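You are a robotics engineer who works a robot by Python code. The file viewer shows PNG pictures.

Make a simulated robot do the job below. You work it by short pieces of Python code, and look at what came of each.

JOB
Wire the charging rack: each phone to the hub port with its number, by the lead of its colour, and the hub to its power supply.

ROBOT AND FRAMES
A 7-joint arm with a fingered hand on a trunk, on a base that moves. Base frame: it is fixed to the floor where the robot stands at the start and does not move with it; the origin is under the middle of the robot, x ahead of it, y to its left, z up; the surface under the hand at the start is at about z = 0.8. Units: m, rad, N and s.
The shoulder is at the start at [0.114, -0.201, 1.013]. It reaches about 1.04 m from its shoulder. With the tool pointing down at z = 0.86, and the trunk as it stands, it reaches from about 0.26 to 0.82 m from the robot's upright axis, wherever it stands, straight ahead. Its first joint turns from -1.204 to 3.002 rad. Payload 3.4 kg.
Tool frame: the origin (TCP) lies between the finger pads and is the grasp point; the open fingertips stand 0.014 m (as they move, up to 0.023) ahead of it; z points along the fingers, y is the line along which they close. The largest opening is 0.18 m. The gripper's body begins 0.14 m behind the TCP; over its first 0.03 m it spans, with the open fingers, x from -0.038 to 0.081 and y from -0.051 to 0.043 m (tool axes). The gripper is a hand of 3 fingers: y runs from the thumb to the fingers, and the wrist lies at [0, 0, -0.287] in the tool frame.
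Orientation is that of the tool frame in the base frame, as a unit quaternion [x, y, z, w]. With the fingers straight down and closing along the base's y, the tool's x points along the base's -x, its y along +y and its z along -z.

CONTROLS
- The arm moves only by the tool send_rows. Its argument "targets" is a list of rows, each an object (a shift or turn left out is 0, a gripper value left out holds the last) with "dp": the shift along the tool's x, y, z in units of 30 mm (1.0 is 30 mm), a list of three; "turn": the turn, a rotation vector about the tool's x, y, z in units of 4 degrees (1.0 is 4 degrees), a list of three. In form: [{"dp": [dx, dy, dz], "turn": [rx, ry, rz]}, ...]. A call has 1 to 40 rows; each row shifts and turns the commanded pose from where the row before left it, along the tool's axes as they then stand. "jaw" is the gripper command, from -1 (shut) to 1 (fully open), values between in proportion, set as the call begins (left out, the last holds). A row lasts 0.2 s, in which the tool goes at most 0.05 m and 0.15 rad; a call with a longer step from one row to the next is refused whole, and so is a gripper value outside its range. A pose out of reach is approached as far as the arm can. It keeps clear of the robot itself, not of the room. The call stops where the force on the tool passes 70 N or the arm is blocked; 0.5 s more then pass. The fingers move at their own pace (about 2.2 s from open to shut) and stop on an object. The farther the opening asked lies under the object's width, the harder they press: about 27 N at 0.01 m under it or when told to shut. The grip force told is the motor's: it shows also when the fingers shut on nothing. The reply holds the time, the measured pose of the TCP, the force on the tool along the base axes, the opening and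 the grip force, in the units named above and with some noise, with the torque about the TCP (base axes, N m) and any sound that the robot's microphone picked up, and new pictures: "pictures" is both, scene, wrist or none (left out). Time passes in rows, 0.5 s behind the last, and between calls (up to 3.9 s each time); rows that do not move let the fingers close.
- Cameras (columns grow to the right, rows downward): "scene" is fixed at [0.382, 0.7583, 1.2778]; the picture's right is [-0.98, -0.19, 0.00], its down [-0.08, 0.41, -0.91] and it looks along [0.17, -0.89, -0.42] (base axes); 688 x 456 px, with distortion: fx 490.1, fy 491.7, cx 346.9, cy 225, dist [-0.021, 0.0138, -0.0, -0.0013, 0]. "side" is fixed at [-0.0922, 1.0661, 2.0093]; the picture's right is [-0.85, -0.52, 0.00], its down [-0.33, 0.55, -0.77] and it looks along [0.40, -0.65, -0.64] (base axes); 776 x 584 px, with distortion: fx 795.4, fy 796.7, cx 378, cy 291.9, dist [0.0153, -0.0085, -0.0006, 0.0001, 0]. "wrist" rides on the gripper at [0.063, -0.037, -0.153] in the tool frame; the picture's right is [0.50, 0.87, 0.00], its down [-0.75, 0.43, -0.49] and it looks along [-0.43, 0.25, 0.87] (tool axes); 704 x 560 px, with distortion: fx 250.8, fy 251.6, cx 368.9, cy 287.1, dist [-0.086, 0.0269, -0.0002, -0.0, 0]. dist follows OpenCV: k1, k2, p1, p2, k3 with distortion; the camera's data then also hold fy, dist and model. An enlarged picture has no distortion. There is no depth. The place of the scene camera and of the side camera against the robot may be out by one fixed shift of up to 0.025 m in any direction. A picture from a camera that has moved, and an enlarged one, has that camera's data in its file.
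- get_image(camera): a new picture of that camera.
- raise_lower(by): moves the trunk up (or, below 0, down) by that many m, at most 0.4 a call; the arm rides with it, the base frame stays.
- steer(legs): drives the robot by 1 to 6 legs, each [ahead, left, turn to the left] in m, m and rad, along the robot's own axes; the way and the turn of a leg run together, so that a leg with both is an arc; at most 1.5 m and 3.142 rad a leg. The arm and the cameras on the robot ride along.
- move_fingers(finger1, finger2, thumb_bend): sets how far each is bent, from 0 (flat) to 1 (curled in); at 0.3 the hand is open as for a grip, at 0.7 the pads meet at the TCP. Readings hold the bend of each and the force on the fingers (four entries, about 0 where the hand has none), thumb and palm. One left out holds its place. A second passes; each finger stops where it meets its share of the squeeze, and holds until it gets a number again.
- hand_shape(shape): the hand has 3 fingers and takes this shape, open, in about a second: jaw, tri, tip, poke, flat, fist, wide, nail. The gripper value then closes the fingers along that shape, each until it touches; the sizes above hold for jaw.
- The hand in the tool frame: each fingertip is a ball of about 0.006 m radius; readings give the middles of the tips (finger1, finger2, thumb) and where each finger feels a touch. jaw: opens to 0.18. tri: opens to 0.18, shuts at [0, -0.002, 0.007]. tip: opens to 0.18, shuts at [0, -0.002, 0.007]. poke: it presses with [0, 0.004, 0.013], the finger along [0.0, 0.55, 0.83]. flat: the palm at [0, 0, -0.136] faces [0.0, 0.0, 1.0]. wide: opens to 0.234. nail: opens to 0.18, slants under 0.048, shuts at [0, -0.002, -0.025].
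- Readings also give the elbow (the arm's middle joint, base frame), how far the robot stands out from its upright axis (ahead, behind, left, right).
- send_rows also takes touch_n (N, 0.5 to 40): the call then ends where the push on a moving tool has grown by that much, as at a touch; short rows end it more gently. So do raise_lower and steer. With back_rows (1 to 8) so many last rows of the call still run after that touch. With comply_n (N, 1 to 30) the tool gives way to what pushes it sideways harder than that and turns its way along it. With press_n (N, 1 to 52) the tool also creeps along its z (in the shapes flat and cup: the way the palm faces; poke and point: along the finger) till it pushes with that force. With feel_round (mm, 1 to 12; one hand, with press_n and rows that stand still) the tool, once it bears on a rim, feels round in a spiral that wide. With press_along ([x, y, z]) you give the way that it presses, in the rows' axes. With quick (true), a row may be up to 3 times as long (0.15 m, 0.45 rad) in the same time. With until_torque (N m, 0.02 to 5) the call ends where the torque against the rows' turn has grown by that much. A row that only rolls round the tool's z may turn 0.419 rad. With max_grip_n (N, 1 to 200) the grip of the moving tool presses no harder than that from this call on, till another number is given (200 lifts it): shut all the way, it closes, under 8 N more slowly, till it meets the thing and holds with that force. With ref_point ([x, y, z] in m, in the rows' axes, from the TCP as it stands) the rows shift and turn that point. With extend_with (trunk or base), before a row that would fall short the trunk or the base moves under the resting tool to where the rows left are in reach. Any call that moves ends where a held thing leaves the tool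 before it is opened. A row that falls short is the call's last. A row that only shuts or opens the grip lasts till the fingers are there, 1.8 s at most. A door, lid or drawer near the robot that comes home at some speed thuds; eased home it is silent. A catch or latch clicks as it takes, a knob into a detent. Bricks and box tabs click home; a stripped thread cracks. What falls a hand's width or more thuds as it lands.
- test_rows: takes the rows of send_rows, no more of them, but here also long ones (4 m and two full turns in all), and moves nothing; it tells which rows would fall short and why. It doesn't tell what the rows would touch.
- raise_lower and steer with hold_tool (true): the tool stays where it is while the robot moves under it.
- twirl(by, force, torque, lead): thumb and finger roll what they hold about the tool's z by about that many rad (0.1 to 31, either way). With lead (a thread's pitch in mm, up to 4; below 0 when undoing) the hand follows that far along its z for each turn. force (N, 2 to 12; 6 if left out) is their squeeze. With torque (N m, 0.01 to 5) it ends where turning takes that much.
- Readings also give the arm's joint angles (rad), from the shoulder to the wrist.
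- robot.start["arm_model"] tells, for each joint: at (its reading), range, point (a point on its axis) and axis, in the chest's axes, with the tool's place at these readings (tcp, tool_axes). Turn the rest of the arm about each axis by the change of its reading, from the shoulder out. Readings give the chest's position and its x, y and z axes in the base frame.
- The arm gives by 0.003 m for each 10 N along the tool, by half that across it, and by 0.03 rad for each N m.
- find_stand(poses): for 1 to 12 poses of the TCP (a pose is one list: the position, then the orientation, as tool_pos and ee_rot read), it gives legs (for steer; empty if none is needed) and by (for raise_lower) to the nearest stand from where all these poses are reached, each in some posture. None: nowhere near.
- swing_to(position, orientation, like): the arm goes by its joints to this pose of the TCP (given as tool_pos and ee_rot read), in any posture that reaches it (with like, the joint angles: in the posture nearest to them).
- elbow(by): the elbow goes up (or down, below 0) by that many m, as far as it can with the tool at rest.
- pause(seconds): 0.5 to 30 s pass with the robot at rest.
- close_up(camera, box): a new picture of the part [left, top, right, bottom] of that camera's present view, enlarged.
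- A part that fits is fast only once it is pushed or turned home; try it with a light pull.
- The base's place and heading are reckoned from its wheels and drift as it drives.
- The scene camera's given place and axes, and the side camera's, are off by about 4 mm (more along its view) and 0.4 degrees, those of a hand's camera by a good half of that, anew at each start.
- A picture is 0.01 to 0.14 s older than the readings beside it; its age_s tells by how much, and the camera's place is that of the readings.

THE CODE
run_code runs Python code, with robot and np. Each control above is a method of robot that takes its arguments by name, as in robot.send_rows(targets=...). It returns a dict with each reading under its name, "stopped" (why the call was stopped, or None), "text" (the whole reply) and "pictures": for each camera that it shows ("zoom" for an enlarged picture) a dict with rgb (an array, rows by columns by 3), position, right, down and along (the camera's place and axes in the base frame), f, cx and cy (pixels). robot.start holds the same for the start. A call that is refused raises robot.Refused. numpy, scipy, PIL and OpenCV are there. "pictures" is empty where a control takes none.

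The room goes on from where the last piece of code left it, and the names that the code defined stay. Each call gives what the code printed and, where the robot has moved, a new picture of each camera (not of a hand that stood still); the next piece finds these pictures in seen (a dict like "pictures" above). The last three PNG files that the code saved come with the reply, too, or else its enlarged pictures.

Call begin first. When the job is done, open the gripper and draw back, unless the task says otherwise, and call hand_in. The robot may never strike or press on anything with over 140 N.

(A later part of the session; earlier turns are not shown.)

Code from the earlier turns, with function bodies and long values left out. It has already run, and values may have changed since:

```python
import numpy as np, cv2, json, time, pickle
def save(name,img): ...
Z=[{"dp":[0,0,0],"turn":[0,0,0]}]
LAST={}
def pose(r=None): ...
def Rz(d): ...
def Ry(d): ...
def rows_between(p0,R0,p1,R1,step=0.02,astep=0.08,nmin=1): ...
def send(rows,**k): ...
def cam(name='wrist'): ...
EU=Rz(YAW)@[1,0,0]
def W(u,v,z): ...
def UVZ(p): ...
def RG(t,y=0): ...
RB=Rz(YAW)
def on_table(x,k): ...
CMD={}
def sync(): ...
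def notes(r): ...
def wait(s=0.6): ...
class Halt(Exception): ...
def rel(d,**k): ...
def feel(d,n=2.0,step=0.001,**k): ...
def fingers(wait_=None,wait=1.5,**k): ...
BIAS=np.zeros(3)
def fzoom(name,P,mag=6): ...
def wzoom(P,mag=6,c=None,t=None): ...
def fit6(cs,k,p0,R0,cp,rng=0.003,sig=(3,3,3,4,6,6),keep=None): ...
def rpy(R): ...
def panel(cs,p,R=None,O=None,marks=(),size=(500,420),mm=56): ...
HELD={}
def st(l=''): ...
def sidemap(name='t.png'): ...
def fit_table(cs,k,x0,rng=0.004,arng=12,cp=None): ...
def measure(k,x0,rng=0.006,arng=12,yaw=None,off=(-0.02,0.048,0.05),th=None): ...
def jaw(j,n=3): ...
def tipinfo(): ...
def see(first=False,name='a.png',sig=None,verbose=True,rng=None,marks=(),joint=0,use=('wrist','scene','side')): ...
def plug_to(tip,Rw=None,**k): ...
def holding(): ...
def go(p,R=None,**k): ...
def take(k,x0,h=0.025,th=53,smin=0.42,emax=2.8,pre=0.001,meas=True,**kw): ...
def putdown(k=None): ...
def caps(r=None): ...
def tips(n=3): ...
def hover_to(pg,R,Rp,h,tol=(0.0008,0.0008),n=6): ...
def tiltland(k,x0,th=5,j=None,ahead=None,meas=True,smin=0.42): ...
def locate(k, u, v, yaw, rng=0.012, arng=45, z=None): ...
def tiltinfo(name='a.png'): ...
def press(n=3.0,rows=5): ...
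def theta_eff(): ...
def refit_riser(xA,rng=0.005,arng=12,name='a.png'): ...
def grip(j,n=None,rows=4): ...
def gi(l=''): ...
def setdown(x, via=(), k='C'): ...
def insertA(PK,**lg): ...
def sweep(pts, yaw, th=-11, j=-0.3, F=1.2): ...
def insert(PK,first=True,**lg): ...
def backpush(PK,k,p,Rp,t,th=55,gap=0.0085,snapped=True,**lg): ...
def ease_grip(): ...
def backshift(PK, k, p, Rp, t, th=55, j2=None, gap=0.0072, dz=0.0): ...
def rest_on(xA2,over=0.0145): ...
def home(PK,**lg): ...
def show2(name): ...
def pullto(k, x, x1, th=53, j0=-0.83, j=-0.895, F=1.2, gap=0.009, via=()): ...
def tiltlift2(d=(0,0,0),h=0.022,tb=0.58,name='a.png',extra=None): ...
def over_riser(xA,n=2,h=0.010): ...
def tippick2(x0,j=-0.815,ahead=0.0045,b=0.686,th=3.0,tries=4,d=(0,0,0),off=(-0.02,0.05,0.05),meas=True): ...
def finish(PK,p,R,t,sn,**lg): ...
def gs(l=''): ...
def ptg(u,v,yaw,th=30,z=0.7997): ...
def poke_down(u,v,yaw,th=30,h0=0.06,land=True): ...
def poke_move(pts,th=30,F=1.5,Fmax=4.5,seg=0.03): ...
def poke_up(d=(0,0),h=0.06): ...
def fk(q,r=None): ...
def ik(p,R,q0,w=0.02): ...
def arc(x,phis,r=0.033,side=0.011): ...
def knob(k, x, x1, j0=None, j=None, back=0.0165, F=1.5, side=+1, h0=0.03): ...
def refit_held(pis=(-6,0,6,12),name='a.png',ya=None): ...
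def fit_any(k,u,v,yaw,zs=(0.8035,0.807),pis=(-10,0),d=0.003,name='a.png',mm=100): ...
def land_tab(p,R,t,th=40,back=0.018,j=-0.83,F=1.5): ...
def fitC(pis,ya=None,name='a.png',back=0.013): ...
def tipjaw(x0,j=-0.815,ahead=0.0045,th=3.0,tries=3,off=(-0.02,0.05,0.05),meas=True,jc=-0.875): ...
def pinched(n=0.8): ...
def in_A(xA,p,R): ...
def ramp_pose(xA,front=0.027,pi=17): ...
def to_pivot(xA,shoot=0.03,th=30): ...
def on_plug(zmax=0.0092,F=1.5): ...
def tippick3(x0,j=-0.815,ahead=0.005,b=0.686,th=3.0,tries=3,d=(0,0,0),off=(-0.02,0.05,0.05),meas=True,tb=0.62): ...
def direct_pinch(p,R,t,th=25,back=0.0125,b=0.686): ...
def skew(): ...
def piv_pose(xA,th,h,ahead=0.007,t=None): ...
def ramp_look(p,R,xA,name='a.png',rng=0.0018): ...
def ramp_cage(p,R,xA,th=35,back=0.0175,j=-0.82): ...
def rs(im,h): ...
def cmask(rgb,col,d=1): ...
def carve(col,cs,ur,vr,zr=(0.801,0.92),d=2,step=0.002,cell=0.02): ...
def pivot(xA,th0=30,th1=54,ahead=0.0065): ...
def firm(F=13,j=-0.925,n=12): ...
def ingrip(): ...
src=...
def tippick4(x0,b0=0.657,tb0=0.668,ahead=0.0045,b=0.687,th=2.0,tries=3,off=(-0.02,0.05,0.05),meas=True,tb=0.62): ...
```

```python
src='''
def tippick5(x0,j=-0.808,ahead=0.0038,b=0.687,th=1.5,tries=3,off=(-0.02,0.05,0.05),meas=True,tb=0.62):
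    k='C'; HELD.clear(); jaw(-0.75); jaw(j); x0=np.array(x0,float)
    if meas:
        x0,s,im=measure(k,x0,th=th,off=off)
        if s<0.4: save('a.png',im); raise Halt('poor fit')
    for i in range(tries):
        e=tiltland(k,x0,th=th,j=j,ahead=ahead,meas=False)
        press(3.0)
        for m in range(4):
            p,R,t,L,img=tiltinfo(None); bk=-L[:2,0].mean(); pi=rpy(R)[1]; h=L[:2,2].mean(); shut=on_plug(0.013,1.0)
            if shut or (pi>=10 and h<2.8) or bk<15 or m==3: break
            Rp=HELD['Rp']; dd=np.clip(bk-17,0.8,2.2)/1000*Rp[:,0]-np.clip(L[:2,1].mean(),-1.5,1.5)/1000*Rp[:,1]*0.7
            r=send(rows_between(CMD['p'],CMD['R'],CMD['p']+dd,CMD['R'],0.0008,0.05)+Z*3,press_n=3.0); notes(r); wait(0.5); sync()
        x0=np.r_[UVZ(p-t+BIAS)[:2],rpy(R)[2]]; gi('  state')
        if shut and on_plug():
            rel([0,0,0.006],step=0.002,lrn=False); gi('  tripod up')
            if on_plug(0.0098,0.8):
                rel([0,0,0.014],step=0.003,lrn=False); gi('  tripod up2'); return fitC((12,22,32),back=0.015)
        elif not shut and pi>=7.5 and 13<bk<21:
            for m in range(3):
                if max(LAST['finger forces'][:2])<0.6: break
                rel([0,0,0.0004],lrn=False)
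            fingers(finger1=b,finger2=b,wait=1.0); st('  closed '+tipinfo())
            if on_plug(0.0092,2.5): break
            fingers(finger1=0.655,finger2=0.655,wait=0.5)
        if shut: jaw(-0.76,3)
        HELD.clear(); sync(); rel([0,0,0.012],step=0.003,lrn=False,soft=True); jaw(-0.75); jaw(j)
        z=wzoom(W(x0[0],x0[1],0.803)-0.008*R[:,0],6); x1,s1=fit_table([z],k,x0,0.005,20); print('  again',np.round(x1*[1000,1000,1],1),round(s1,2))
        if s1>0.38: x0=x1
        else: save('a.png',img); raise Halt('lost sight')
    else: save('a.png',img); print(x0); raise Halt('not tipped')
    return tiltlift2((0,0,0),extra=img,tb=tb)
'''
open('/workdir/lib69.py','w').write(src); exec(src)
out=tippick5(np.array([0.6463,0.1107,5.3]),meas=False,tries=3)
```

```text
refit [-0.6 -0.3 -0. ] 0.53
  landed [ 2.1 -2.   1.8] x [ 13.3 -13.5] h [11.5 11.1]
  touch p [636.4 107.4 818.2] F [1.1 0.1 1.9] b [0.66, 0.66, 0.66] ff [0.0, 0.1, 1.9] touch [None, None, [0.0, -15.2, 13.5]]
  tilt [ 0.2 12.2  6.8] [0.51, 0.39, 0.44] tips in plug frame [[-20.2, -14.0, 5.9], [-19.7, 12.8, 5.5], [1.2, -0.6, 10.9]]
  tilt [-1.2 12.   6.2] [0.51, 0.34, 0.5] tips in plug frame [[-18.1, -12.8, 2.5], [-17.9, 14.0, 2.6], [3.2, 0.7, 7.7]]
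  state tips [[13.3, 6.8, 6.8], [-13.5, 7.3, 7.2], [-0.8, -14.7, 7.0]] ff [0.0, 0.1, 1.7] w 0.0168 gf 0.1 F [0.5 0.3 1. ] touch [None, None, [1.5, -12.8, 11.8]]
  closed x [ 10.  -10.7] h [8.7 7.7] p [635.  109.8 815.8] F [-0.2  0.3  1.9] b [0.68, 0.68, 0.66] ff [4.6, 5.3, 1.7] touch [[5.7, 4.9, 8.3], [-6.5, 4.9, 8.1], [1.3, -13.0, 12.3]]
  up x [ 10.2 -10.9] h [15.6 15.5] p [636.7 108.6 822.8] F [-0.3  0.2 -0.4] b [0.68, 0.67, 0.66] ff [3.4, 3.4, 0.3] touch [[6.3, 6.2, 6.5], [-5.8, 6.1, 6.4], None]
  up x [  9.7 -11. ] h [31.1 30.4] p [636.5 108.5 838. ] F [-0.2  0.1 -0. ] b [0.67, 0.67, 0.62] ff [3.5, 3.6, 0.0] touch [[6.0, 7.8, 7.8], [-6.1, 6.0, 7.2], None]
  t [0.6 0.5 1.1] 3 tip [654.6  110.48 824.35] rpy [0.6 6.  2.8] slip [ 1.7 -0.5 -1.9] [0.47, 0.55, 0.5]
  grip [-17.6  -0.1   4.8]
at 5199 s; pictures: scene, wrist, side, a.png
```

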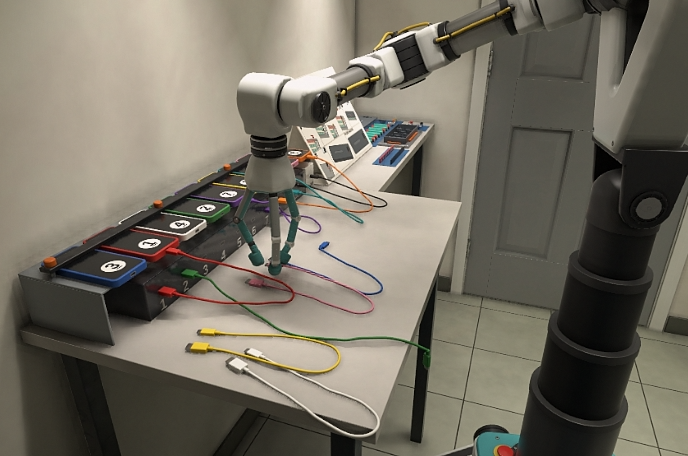

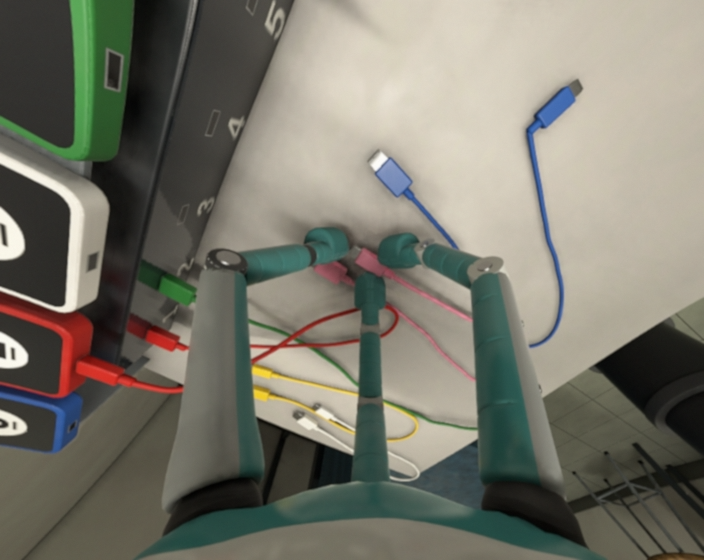

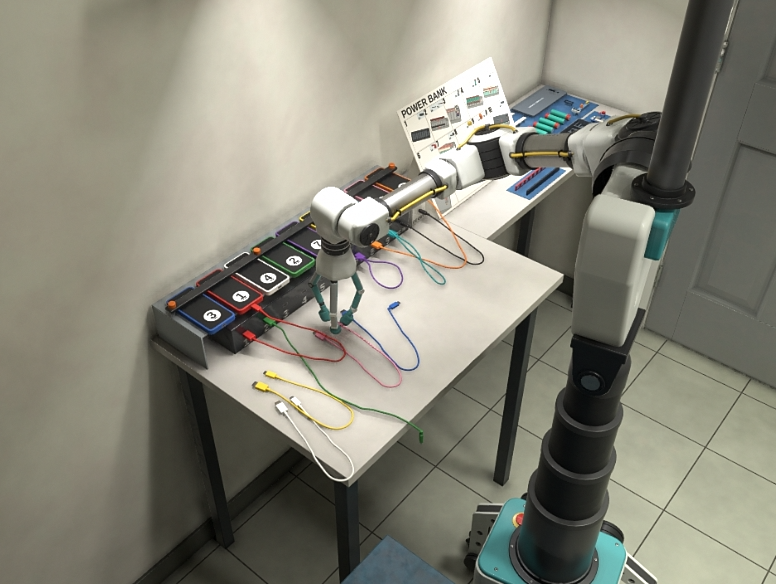

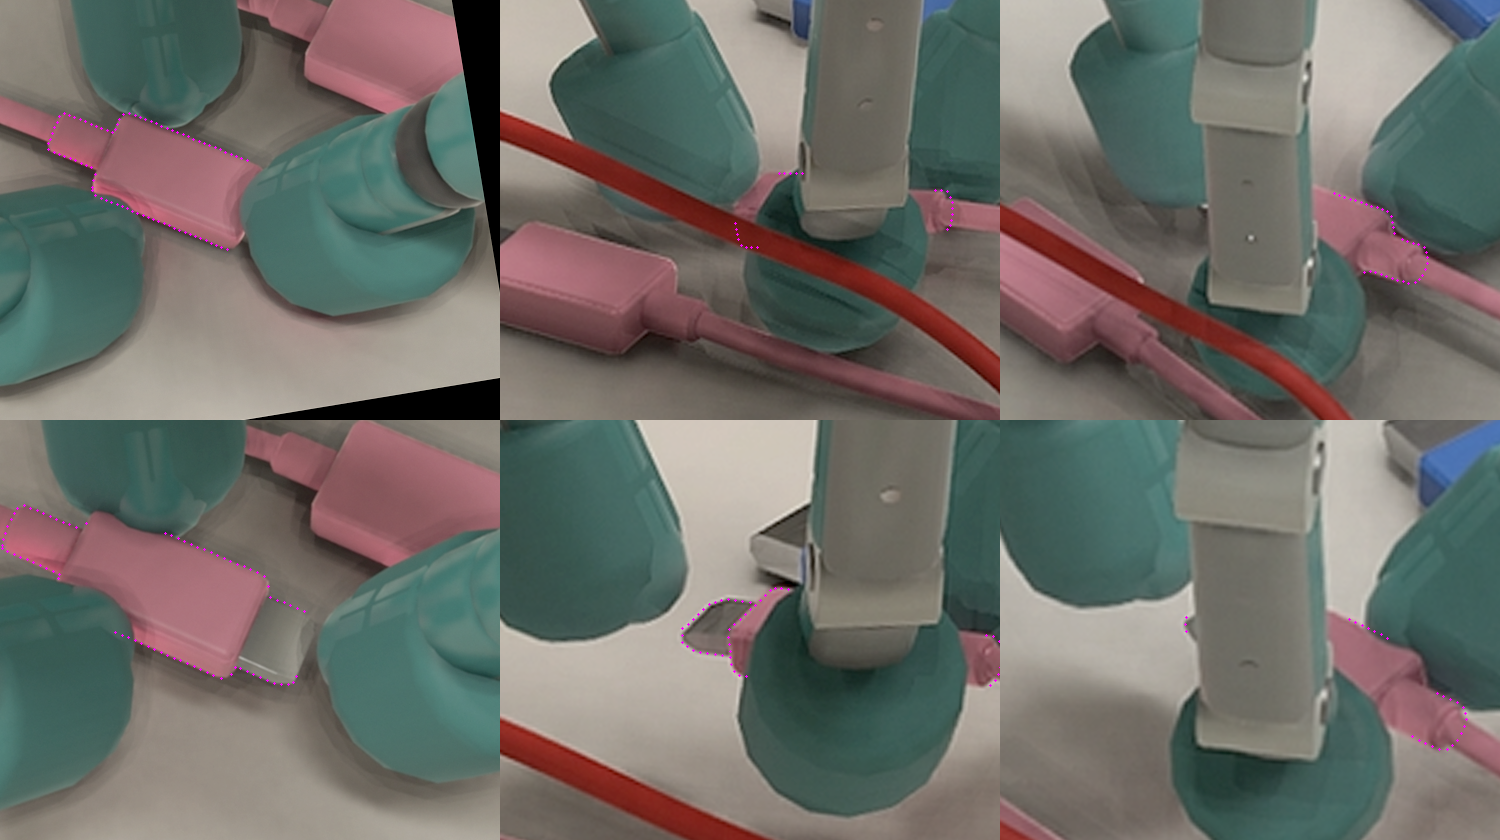

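```python
src='''
def to_ramp(xA,th=28,front=0.0262,hi=0.030):
    bk=-(HELD['R'].T@(HELD['G']-HELD['p']))[0]
    pg,Rg=piv_pose(xA,th,hi,front-bk); go(pg,Rg,step=0.006,w=0); pinched()
    pg,Rg=piv_pose(xA,th,0.021,front-bk); go(pg,Rg,step=0.005); pinched()
    p,R,tip=see(True,None,rng=0.0024,sig=(2,2,2,5,8,6)); xA,s=refit_riser(xA,0.005,8); in_A(xA,p,R)
    if s<0.42: raise Halt('rest not seen')
    bk=-(HELD['R'].T@(HELD['G']-HELD['p']))[0]; t=HELD['t']; im0=HELD['img']
    pg,Rg=piv_pose(xA,th,0.016,front-bk,t); hover_to(pg,Rg,RB@Rz(xA[2]),0.0,(0.0012,0.0009),n=4)
    feel([0,0,-0.014],1.3); gi('  down'); print(' ',tipinfo())
    pt,Rt=pose(); g=pt+t+Rt@(HELD['p']-HELD['R'][:,0]*bk); best=[]
    c=cam(); cs=[wzoom(g,6,c,t),fzoom('scene',g),fzoom('side',g)]
    for pi in (6,17):
        Rn=RB@Rz(xA[2])@Ry(pi); p,R,q,O=fit6(cs,'C',g+bk*Rn[:,0],Rn,caps(),rng=0.003,sig=(2,2,2,8,8,8)); best.append((sum(x[1] for x in q if x[0]>8),p,R,O,q))
    s,p,R,O,q=max(best,key=lambda b:b[0]); HELD.update(p=Rt.T@(p-t-pt),R=Rt.T@R); print('  ',rpy(R),q); in_A(xA,p,R)
    save('a.png',np.vstack([im0,panel(cs,p,R,O)]))
    return xA,p,R
'''
open('/workdir/lib70.py','w').write(src); exec(src)
xA=np.array([0.6677,0.0543,-9.5])
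xA,p,R=to_ramp(xA)
```

```text
t [1.6 1.1 1.5] 3 tip [700.89  49.34 829.01] rpy [  2.4 -15.6  -9.7] slip [-1.4 -2.  -1.1] [0.5, 0.56, 0.59]
  riser [667.7  53.7  -6.5] 0.49
  pinch in A frame [10.   2.3 27.3] tail [ 0.1  1.3 20. ] grip [-16.5   1.7   4.4] theta 12.4
  down tips [[10.2, 6.0, 7.1], [-9.9, 4.9, 8.3], [0.1, -23.2, 6.4]] ff [3.8, 3.7, 0.0] w 0.0168 gf 3.7 F [-0.1  0.   0.9] touch [[6.2, 6.0, 6.7], [-6.6, 5.3, 7.9], None]
  x [10.2 -9.9] h [9.8 9.1]
   [ 2.7 16.  -7. ] [(187, 0.45), (62, 0.25), (82, 0.26)]
  pinch in A frame [ 8.5  1.  10.9] tail [-0.4  0.9  9.9] grip [-19.7   0.3   3.4] theta 44.1
at 5214 s; pictures: scene, wrist, side, a.png
```

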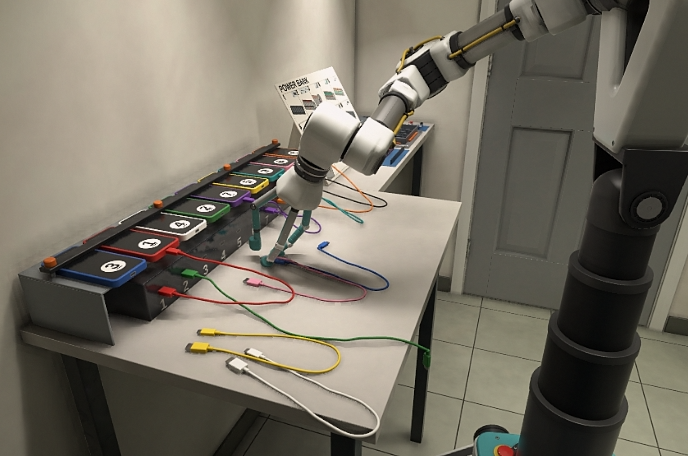

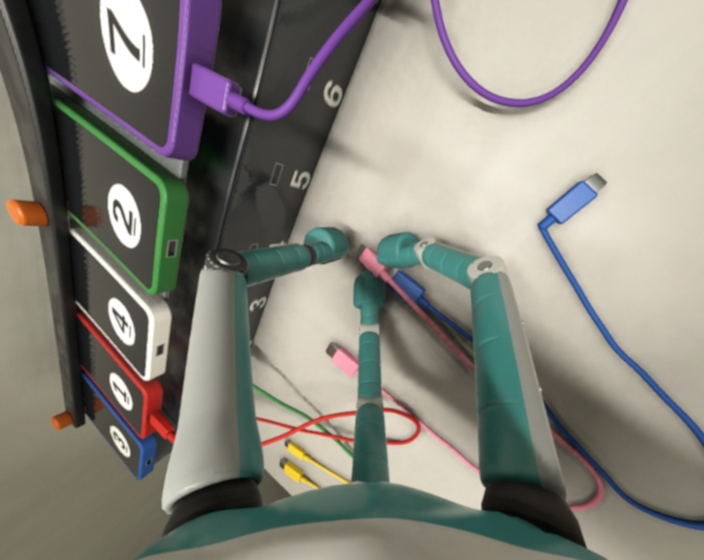

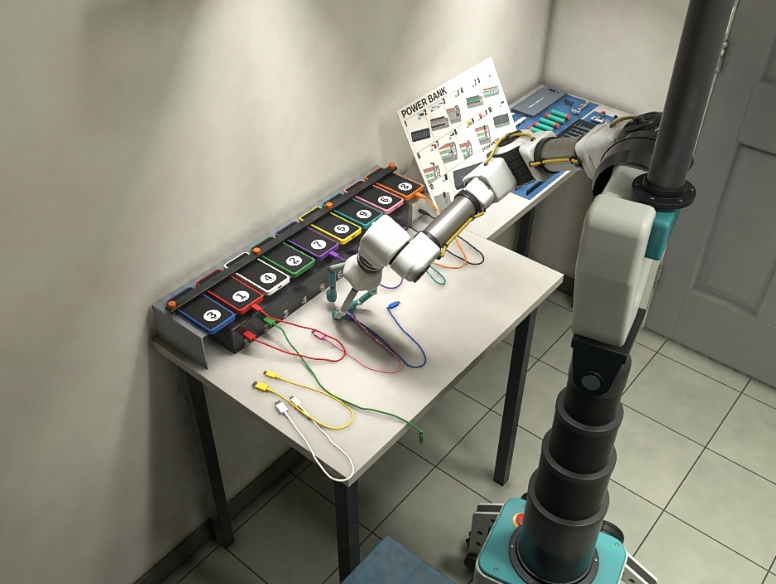

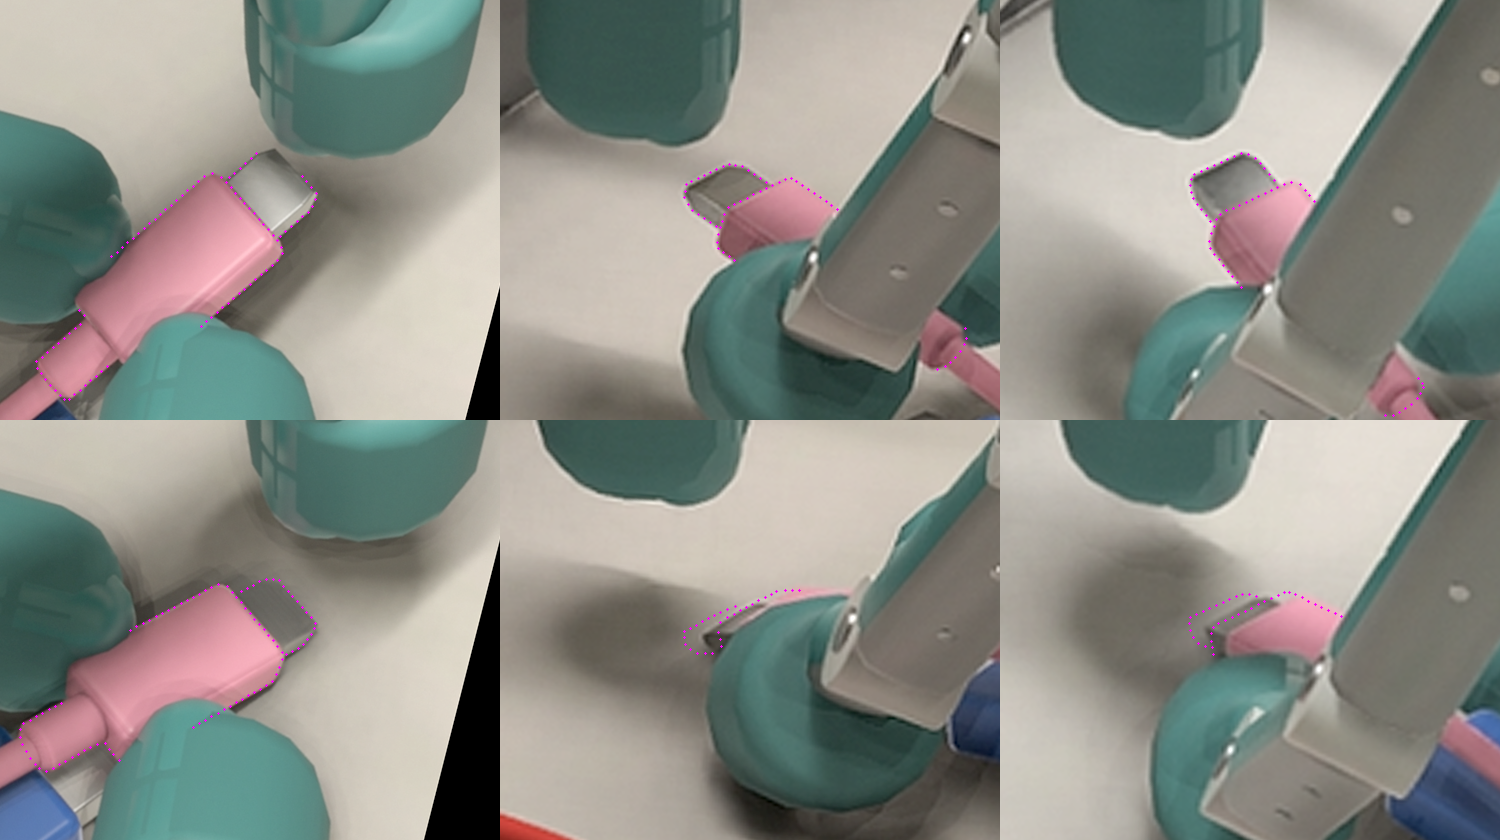

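```python
p,R,t,L=ramp_cage(p-0.0015*EU,R,xA,th=37,back=0.0158)
```

```text
caged tips [[12.6, 8.2, 6.8], [-12.6, 6.3, 7.9], [0.2, -14.2, 7.1]] ff [0.0, 0.0, 0.0] w 0.016 gf 0.1 F [-0.2  0.2 -0.1] touch []
  ramp [23.5 -0.4  3.7] [ 5.6 20.9 -8.2] [0.3, 0.19, 0.16] tips [[-19.0, -12.7, 3.3], [-19.6, 13.0, 1.2], [-4.9, 2.6, 18.2]]
  landed [-0.1  1.7  0.5] x [ 12.  -13.2] h [8.8 8.5]
 tips [[12.0, 6.5, 6.5], [-13.2, 6.6, 6.8], [0.2, -14.2, 7.1]] ff [0.0, 0.1, 0.0] w 0.0159 gf 0.0 F [-0.1  0.1 -0.3] touch []
  ramp [23.9  3.6 -0.8] [12.2 21.4 -9.7] [0.14, 0.44, 0.26] tips [[-17.6, -12.9, 7.9], [-18.1, 11.6, 2.1], [-6.6, 2.8, 22.1]]
at 5227 s; pictures: scene, wrist, side, a.png
```

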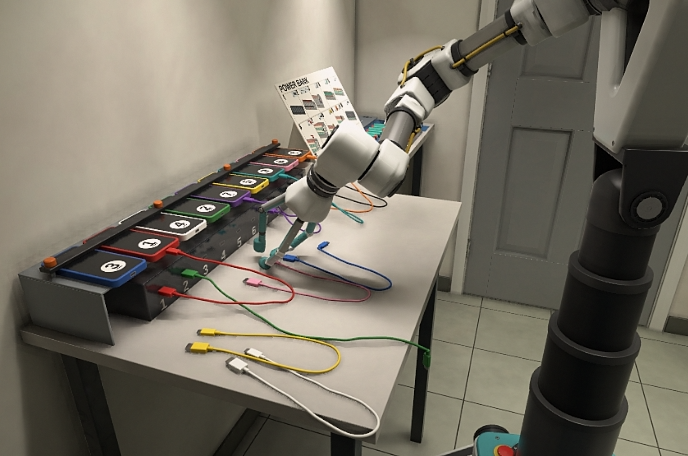

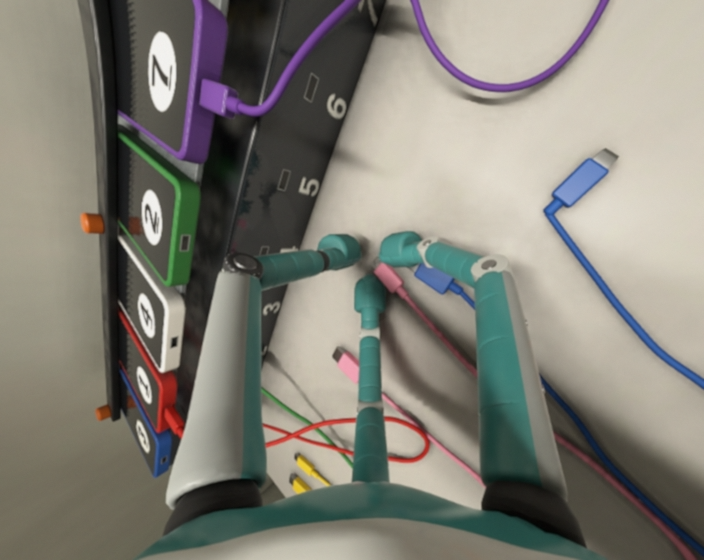

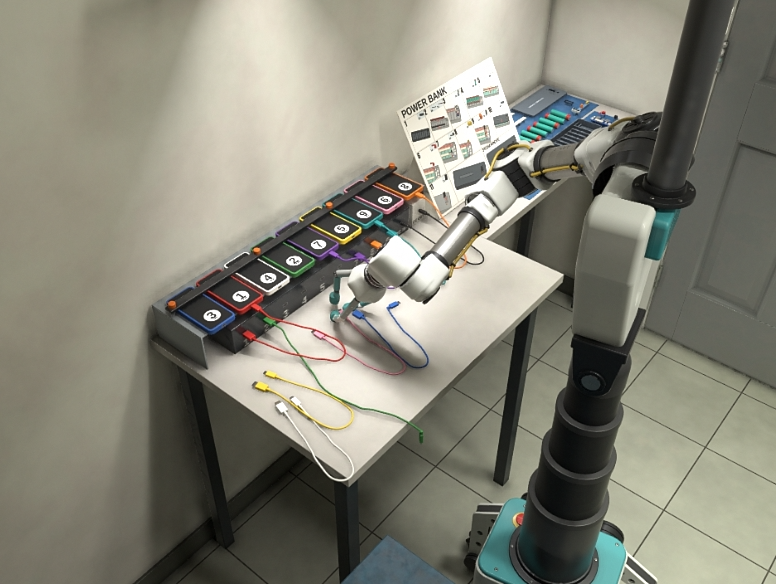

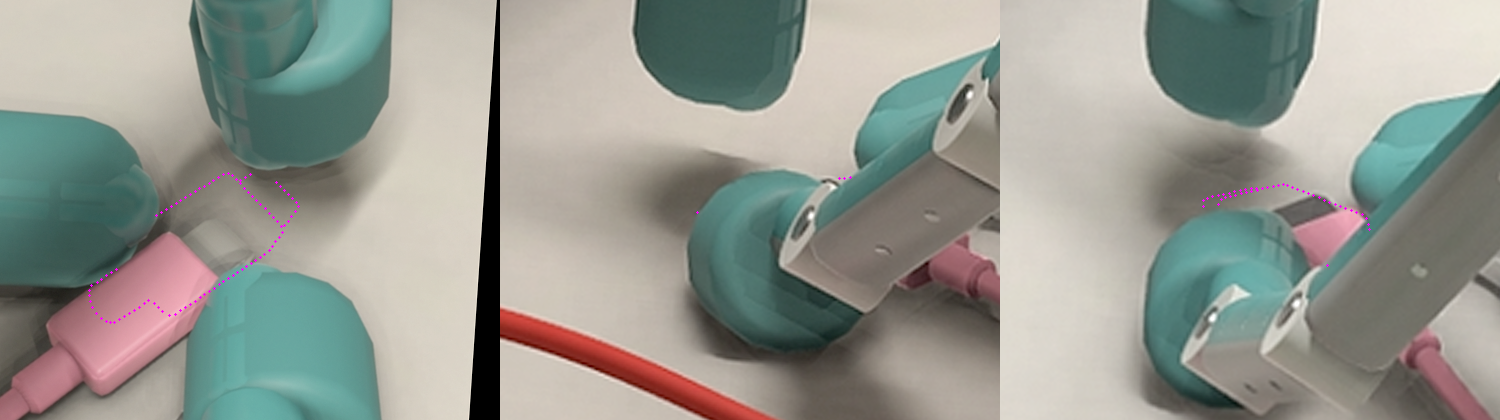

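```python
rel([0,0,0.012],step=0.003,lrn=False,soft=True,w=0); jaw(-0.75); go(W(0.63,0.10,0.875),RG(25,-5),step=0.01)
xC,s=locate('C',0.678,0.056,-10,0.012,20); xA,s=locate('A',0.648,0.034,-15,0.014,30)
z=wzoom(W(0.65,0.05,0.803),2.2); save('a.png',z['rgb'])
```

```text
locate C [676.3  55.3 -15.9] 0.55
locate A [649.5  38.8  -2.1] 0.63
at 5233 s; pictures: scene, wrist, side, a.png
```

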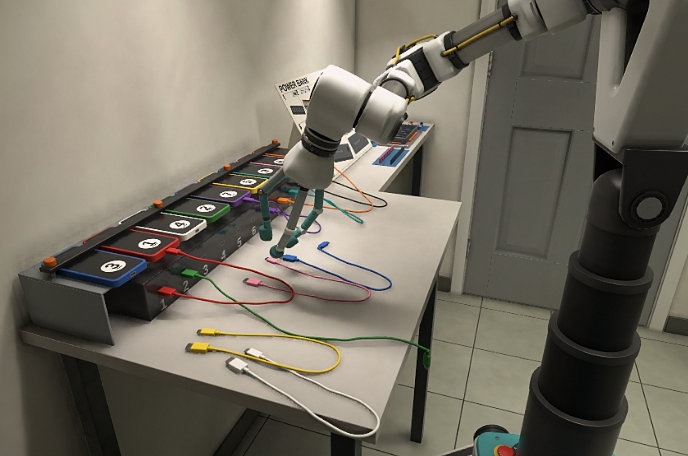

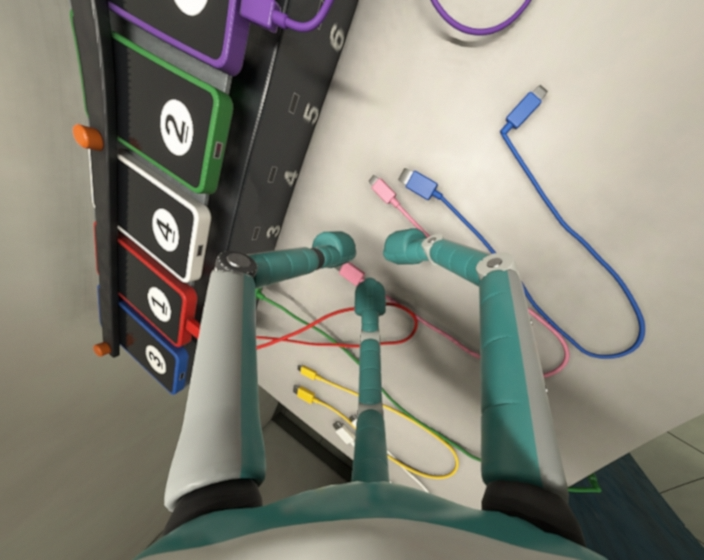

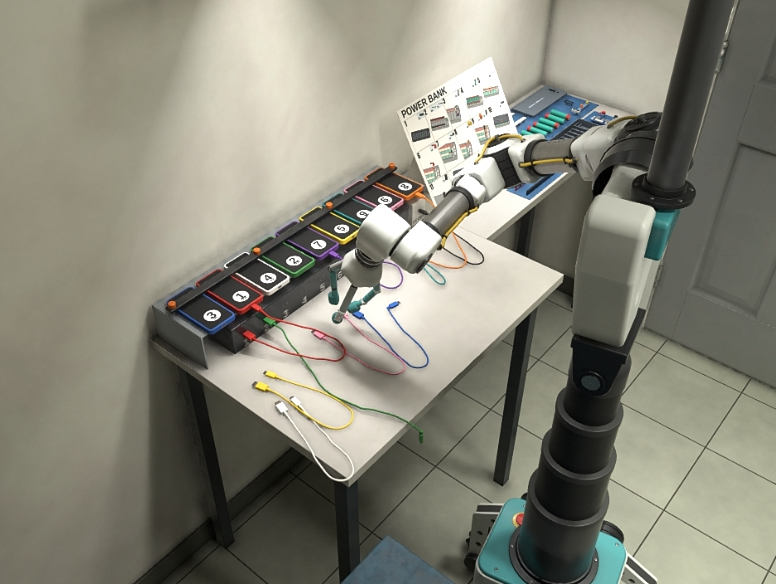

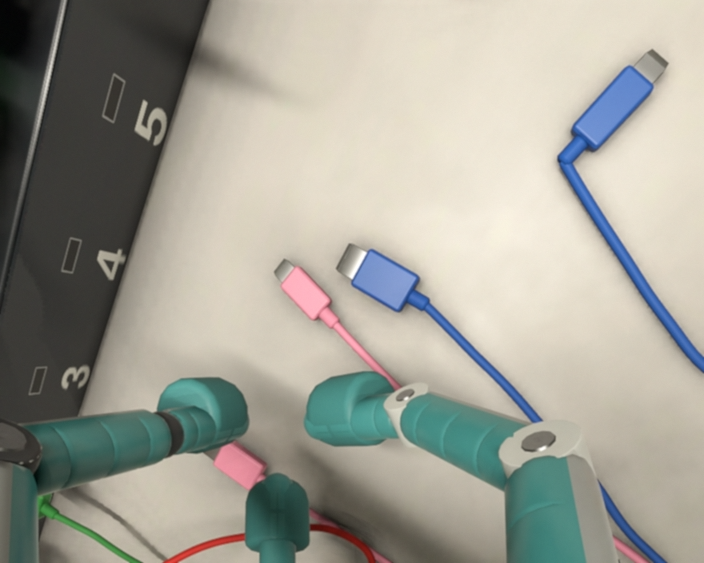

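```python
src=open('/workdir/lib69.py').read().replace("if shut or (pi>=10 and h<2.8) or bk<15 or m==3: break","if shut or (pi>=10 and h<2.8 and bk<17.2) or bk<15.3 or m==3: break").replace("np.clip(bk-17,0.8,2.2)","np.clip(bk-16.2,0.8,2.2)").replace("j=-0.808,ahead=0.0038","j=-0.812,ahead=0.0042")
src+='''
def moveA(x,x1,th=36,via=(),h=0.010,back=0.016,meas=True):
    take('A',np.array(x,float),h=h,th=th,back=back,meas=meas)
    for y in list(via)+[x1]:
        z=y[3] if len(y)>3 else 0.812; Rw=RB@Rz(y[2]); plug_to(W(y[0],y[1],z)+0.009*Rw[:,0],Rw,step=0.006,w=0)
    wait(0.5); putdown()
'''
open('/workdir/lib71.py','w').write(src); exec(src)
moveA(xA,(0.632,0.008,0))
xA,s=locate('A',0.632,0.008,0,0.012,20)
out=tippick5(xC,off=(-0.03,0.04,0.06))
```

```text
fit A [650.7  37.7  -2.1] 0.62
  landed [0.1 0.2 0.8] x [ 13.1 -13.1] h [7.7 7.8]
  touch p [636.6  38.4 817.8] F [ 0.8 -0.1  1.6] b [0.66, 0.66, 0.66] ff [1.6, 1.6, 0.0] touch [[10.1, 7.7, 11.6], [-10.0, 9.0, 9.9], None]
  sq x [ 11.9 -13.4] h [8.5 8.6] p [636.   38.6 818.6] F [0.4 0.  2.2] b [0.66, 0.66, 0.67] ff [3.0, 2.7, 0.0] touch [[10.3, 9.2, 12.3], [-9.4, 8.7, 12.5], None]
  lifted p [636.5  37.8 826.9] F [ 0.2 -0.1  0.1] b [0.67, 0.67, 0.67] ff [5.3, 5.3, 0.0] touch [[7.3, 6.2, 7.8], [-8.2, 5.9, 6.7], None]
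  t [ 1.5 -0.8  0.5] 4 tip [664.84  38.34 812.39] rpy [ 0.3  0.4 -1.9] slip [ 2.4  2.  -1.6] [0.48, 0.65, 0.53]
  grip in plug frame [-18.9  -2.    4.8]
  down p [611.8   6.  817.1] F [ 0.3 -0.1  0.4] b [0.67, 0.67, 0.67] ff [11.3, 11.3, 0.0] touch [[8.8, 6.1, 7.4], [-7.9, 6.0, 7.0], None]
  open p [610.7   7.6 818.1] F [-0.  -1.   3.8] b [0.65, 0.65, 0.65] ff [1.0, 2.9, 0.0] touch [[12.9, 11.9, 13.6], [-12.3, 11.3, 13.7], None]
locate A [632.6   7.9  -4.9] 0.29
fit C [678.2  54.1 -16.1] 0.54
  refit [-1.   0.5  1.1] 0.53
  landed [ 0.2 -1.7  2.4] x [ 13.3 -12.7] h [11.8 12.2]
  touch p [665.5  56.3 818.8] F [0.6 0.  2. ] b [0.66, 0.66, 0.67] ff [0.0, 0.0, 2.2] touch [None, None, [-0.3, -14.6, 13.8]]
  tilt [ -0.2   0.7 -17. ] [0.51, 0.42, 0.43] tips in plug frame [[-18.0, -11.5, 7.8], [-18.5, 12.4, 8.7], [0.5, 0.2, 9.8]]
  tilt [  0.9  20.4 -16. ] [0.53, 0.52, 0.49] tips in plug frame [[-17.2, -13.2, 0.5], [-17.2, 12.7, -0.8], [2.5, 0.4, 7.5]]
  state tips [[13.2, 7.0, 6.8], [-12.4, 7.5, 7.6], [-0.3, -14.0, 7.5]] ff [0.1, 2.1, 1.1] w 0.0165 gf 0.0 F [ 0.2 -0.   3.5] touch [None, [-9.5, 10.7, 15.1], [0.5, -12.5, 11.9]]
  closed x [ 8.1 -8.7] h [10.2  6.2] p [667.6  57.3 814.2] F [0.1 1.  2.2] b [0.7, 0.66, 0.65] ff [4.5, 6.7, 0.0] touch [[4.9, 3.6, 6.3], [-7.1, 9.2, 9.6], None]
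  up x [ 8.1 -8.7] h [18.7 14.7] p [668.2  56.4 822.7] F [-0.2 -0.   0.1] b [0.7, 0.66, 0.65] ff [4.6, 4.6, 0.1] touch [[5.4, 4.4, 6.2], [-6.0, 9.8, 7.4], None]
  up x [ 9.7 -9.1] h [30.4 30.6] p [667.6  56.6 837.6] F [-0.3 -0.4 -0.3] b [0.68, 0.68, 0.62] ff [0.0, 0.0, 0.0] touch []
Traceback (most recent call last):
  File "code403", line 12, in <module>
    out=tippick5(xC,off=(-0.03,0.04,0.06))
Halt: not holding
at 5305 s; pictures: scene, wrist, side, a.png
```

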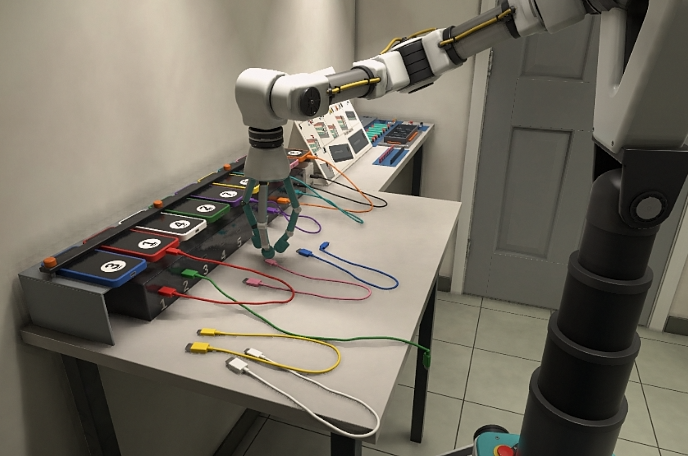

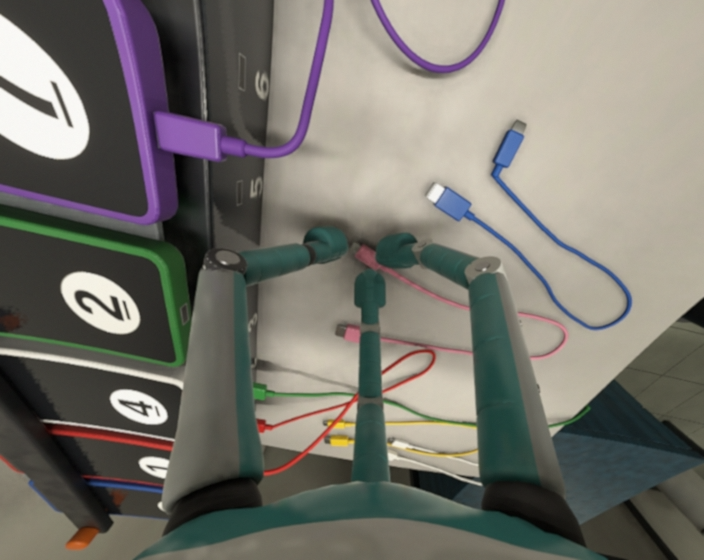

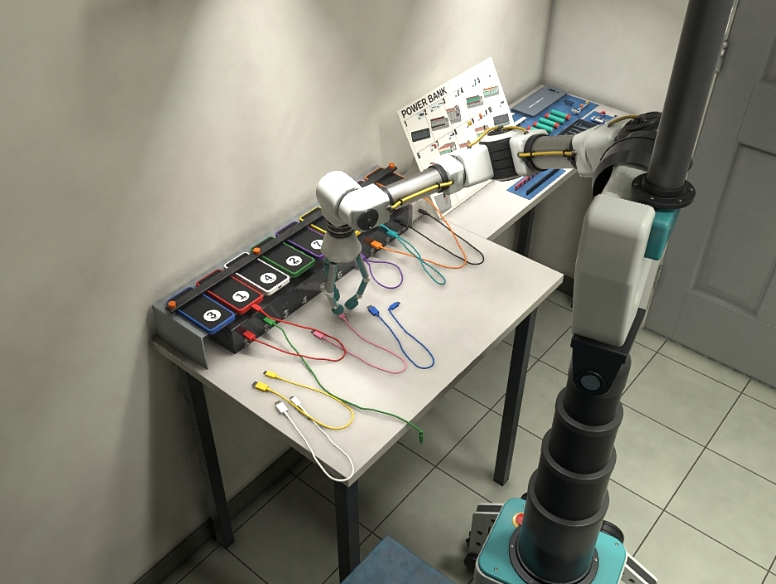

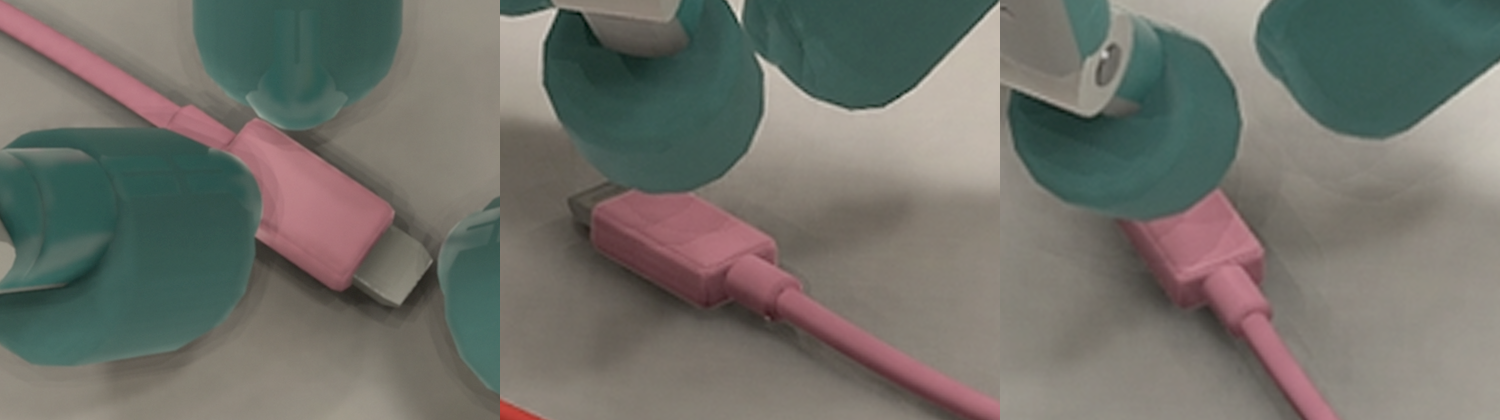

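```python
import time
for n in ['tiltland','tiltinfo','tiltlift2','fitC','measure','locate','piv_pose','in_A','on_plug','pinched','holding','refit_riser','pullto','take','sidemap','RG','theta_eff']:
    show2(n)
c=robot.get_image(camera='wrist')
save('a.png',c['pictures']['wrist']['rgb'])
```

```text
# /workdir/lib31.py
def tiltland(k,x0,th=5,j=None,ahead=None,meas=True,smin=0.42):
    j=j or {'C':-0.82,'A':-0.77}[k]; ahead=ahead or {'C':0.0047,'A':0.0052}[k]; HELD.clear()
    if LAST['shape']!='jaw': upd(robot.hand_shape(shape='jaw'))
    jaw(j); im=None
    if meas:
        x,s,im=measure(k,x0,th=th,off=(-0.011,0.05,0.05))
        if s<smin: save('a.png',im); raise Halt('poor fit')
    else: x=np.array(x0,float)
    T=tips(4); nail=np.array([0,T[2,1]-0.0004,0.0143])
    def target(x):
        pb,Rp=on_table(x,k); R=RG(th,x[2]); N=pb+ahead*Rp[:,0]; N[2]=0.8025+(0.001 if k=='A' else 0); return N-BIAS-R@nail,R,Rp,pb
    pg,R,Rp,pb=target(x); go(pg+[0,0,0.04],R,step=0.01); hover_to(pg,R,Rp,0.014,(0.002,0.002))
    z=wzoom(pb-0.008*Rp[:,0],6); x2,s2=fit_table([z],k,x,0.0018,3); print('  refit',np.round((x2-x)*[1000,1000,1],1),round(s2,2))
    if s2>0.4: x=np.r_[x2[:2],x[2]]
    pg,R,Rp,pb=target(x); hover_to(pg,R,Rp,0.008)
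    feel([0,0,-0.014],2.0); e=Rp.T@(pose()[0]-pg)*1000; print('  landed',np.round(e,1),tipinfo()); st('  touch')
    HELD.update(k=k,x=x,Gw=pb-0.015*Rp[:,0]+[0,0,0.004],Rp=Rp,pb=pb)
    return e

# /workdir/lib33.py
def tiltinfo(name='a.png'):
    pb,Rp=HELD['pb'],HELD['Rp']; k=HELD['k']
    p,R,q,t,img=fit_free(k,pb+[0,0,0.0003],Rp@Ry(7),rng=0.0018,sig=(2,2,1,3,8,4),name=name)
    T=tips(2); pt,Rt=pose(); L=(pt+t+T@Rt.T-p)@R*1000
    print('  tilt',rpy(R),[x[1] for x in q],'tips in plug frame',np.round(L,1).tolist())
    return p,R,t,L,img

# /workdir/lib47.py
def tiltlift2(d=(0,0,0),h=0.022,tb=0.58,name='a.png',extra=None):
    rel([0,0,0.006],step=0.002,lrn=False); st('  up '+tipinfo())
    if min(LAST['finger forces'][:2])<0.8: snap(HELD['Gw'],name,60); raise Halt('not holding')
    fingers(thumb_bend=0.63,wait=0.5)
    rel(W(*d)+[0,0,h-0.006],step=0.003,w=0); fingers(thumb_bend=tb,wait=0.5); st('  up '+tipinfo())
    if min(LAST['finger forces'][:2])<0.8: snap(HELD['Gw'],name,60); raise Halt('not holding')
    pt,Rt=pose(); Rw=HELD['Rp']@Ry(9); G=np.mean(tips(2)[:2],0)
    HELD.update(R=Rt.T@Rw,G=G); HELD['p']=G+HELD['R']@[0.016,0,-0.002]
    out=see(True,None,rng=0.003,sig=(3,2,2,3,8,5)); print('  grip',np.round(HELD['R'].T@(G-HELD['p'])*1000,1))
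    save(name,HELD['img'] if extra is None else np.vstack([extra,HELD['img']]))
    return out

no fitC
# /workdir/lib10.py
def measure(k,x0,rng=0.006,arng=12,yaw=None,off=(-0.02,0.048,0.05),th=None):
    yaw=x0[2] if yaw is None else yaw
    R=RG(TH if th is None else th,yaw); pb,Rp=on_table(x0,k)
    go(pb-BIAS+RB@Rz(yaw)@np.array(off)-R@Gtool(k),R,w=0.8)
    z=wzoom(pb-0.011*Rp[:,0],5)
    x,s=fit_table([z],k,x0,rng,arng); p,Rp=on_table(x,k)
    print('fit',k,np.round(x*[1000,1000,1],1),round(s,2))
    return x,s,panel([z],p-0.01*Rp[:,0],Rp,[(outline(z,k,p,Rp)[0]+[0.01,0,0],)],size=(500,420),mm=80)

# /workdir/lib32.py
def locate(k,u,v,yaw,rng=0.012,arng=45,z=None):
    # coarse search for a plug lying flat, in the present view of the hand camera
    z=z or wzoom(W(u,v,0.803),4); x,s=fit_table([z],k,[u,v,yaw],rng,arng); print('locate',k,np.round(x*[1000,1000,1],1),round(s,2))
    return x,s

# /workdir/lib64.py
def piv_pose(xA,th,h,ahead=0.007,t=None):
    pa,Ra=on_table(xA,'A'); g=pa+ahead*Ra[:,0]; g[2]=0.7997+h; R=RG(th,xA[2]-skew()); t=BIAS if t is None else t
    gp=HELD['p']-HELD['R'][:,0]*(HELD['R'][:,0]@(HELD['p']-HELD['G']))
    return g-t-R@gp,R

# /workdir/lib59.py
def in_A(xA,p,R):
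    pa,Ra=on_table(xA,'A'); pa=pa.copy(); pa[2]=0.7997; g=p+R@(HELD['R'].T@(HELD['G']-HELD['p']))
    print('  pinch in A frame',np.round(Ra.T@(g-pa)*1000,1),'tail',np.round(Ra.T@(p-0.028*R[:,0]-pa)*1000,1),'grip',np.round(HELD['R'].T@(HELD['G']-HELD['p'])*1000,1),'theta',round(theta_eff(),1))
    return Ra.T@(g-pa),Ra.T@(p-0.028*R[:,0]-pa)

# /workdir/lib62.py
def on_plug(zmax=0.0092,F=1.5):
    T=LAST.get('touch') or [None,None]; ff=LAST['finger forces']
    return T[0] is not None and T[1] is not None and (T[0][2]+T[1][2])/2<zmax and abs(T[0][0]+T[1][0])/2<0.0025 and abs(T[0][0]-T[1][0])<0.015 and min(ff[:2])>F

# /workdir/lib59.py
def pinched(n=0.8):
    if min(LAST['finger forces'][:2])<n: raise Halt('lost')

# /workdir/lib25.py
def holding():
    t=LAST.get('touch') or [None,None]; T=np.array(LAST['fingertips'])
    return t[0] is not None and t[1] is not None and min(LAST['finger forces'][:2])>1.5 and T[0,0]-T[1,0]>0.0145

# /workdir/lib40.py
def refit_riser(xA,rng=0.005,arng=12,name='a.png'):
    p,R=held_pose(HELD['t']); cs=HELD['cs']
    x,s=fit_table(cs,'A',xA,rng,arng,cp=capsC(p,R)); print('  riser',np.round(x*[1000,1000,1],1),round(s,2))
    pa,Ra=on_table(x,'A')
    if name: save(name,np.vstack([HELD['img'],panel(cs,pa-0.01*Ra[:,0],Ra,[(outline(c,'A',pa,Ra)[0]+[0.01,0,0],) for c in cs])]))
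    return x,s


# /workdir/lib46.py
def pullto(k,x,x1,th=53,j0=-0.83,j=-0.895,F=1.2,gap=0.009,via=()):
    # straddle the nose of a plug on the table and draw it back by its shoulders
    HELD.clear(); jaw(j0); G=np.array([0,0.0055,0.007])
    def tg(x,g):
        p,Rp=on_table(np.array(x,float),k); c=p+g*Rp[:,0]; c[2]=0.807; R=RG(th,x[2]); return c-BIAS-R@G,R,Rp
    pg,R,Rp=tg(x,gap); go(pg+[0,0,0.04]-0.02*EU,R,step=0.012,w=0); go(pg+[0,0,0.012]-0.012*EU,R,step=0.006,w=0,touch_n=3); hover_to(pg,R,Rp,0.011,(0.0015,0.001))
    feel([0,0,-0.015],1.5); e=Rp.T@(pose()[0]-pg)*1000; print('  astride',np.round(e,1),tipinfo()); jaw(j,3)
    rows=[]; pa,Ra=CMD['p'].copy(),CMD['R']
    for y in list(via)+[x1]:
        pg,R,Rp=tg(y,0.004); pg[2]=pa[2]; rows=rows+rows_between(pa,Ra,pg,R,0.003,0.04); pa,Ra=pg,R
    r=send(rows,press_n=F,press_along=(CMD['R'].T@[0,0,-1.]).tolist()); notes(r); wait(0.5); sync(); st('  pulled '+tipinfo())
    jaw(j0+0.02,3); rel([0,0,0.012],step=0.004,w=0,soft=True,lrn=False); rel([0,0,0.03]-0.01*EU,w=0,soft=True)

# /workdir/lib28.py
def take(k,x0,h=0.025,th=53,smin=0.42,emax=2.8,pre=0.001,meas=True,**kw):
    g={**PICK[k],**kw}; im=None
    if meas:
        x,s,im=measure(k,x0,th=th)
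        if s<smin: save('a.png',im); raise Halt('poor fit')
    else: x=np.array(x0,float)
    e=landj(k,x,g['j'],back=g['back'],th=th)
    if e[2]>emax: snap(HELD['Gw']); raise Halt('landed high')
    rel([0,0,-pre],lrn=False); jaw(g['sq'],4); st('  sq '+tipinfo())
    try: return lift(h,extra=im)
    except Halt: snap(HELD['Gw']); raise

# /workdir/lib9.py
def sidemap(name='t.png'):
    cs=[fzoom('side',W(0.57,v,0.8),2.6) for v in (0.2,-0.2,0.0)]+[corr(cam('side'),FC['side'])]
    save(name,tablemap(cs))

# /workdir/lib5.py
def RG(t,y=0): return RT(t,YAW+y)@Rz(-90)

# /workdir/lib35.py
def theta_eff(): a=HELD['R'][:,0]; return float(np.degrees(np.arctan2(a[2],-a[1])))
at 5305 s; pictures: a.png
```

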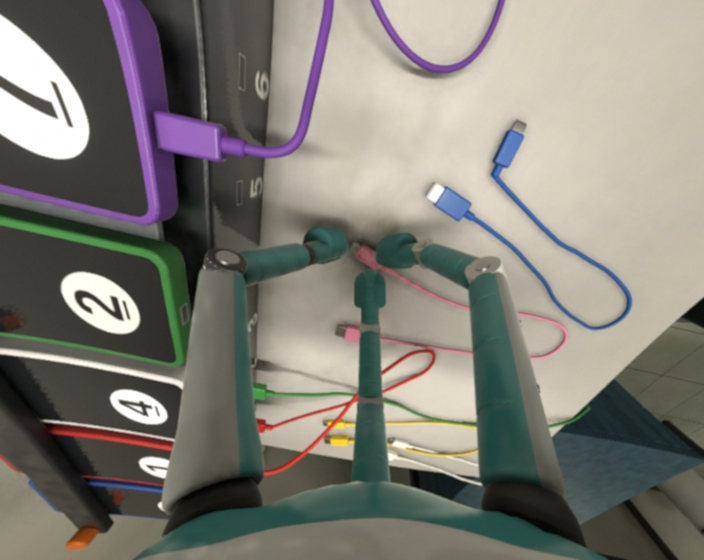

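```python
rel([0,0,0.02]); jaw(-0.75); jaw(-0.812)
xC,s=locate('C',0.68,0.058,-10,0.012,35)
xA,s2=locate('A',0.630,0.007,-5,0.010,25)
z=wzoom(W(0.66,0.04,0.803),2.5)
save('a.png',z['rgb'])
```

```text
locate C [677.8  59.4 -20. ] 0.5
locate A [630.8   3.2 -16. ] 0.6
at 5309 s; pictures: scene, wrist, side, a.png
```

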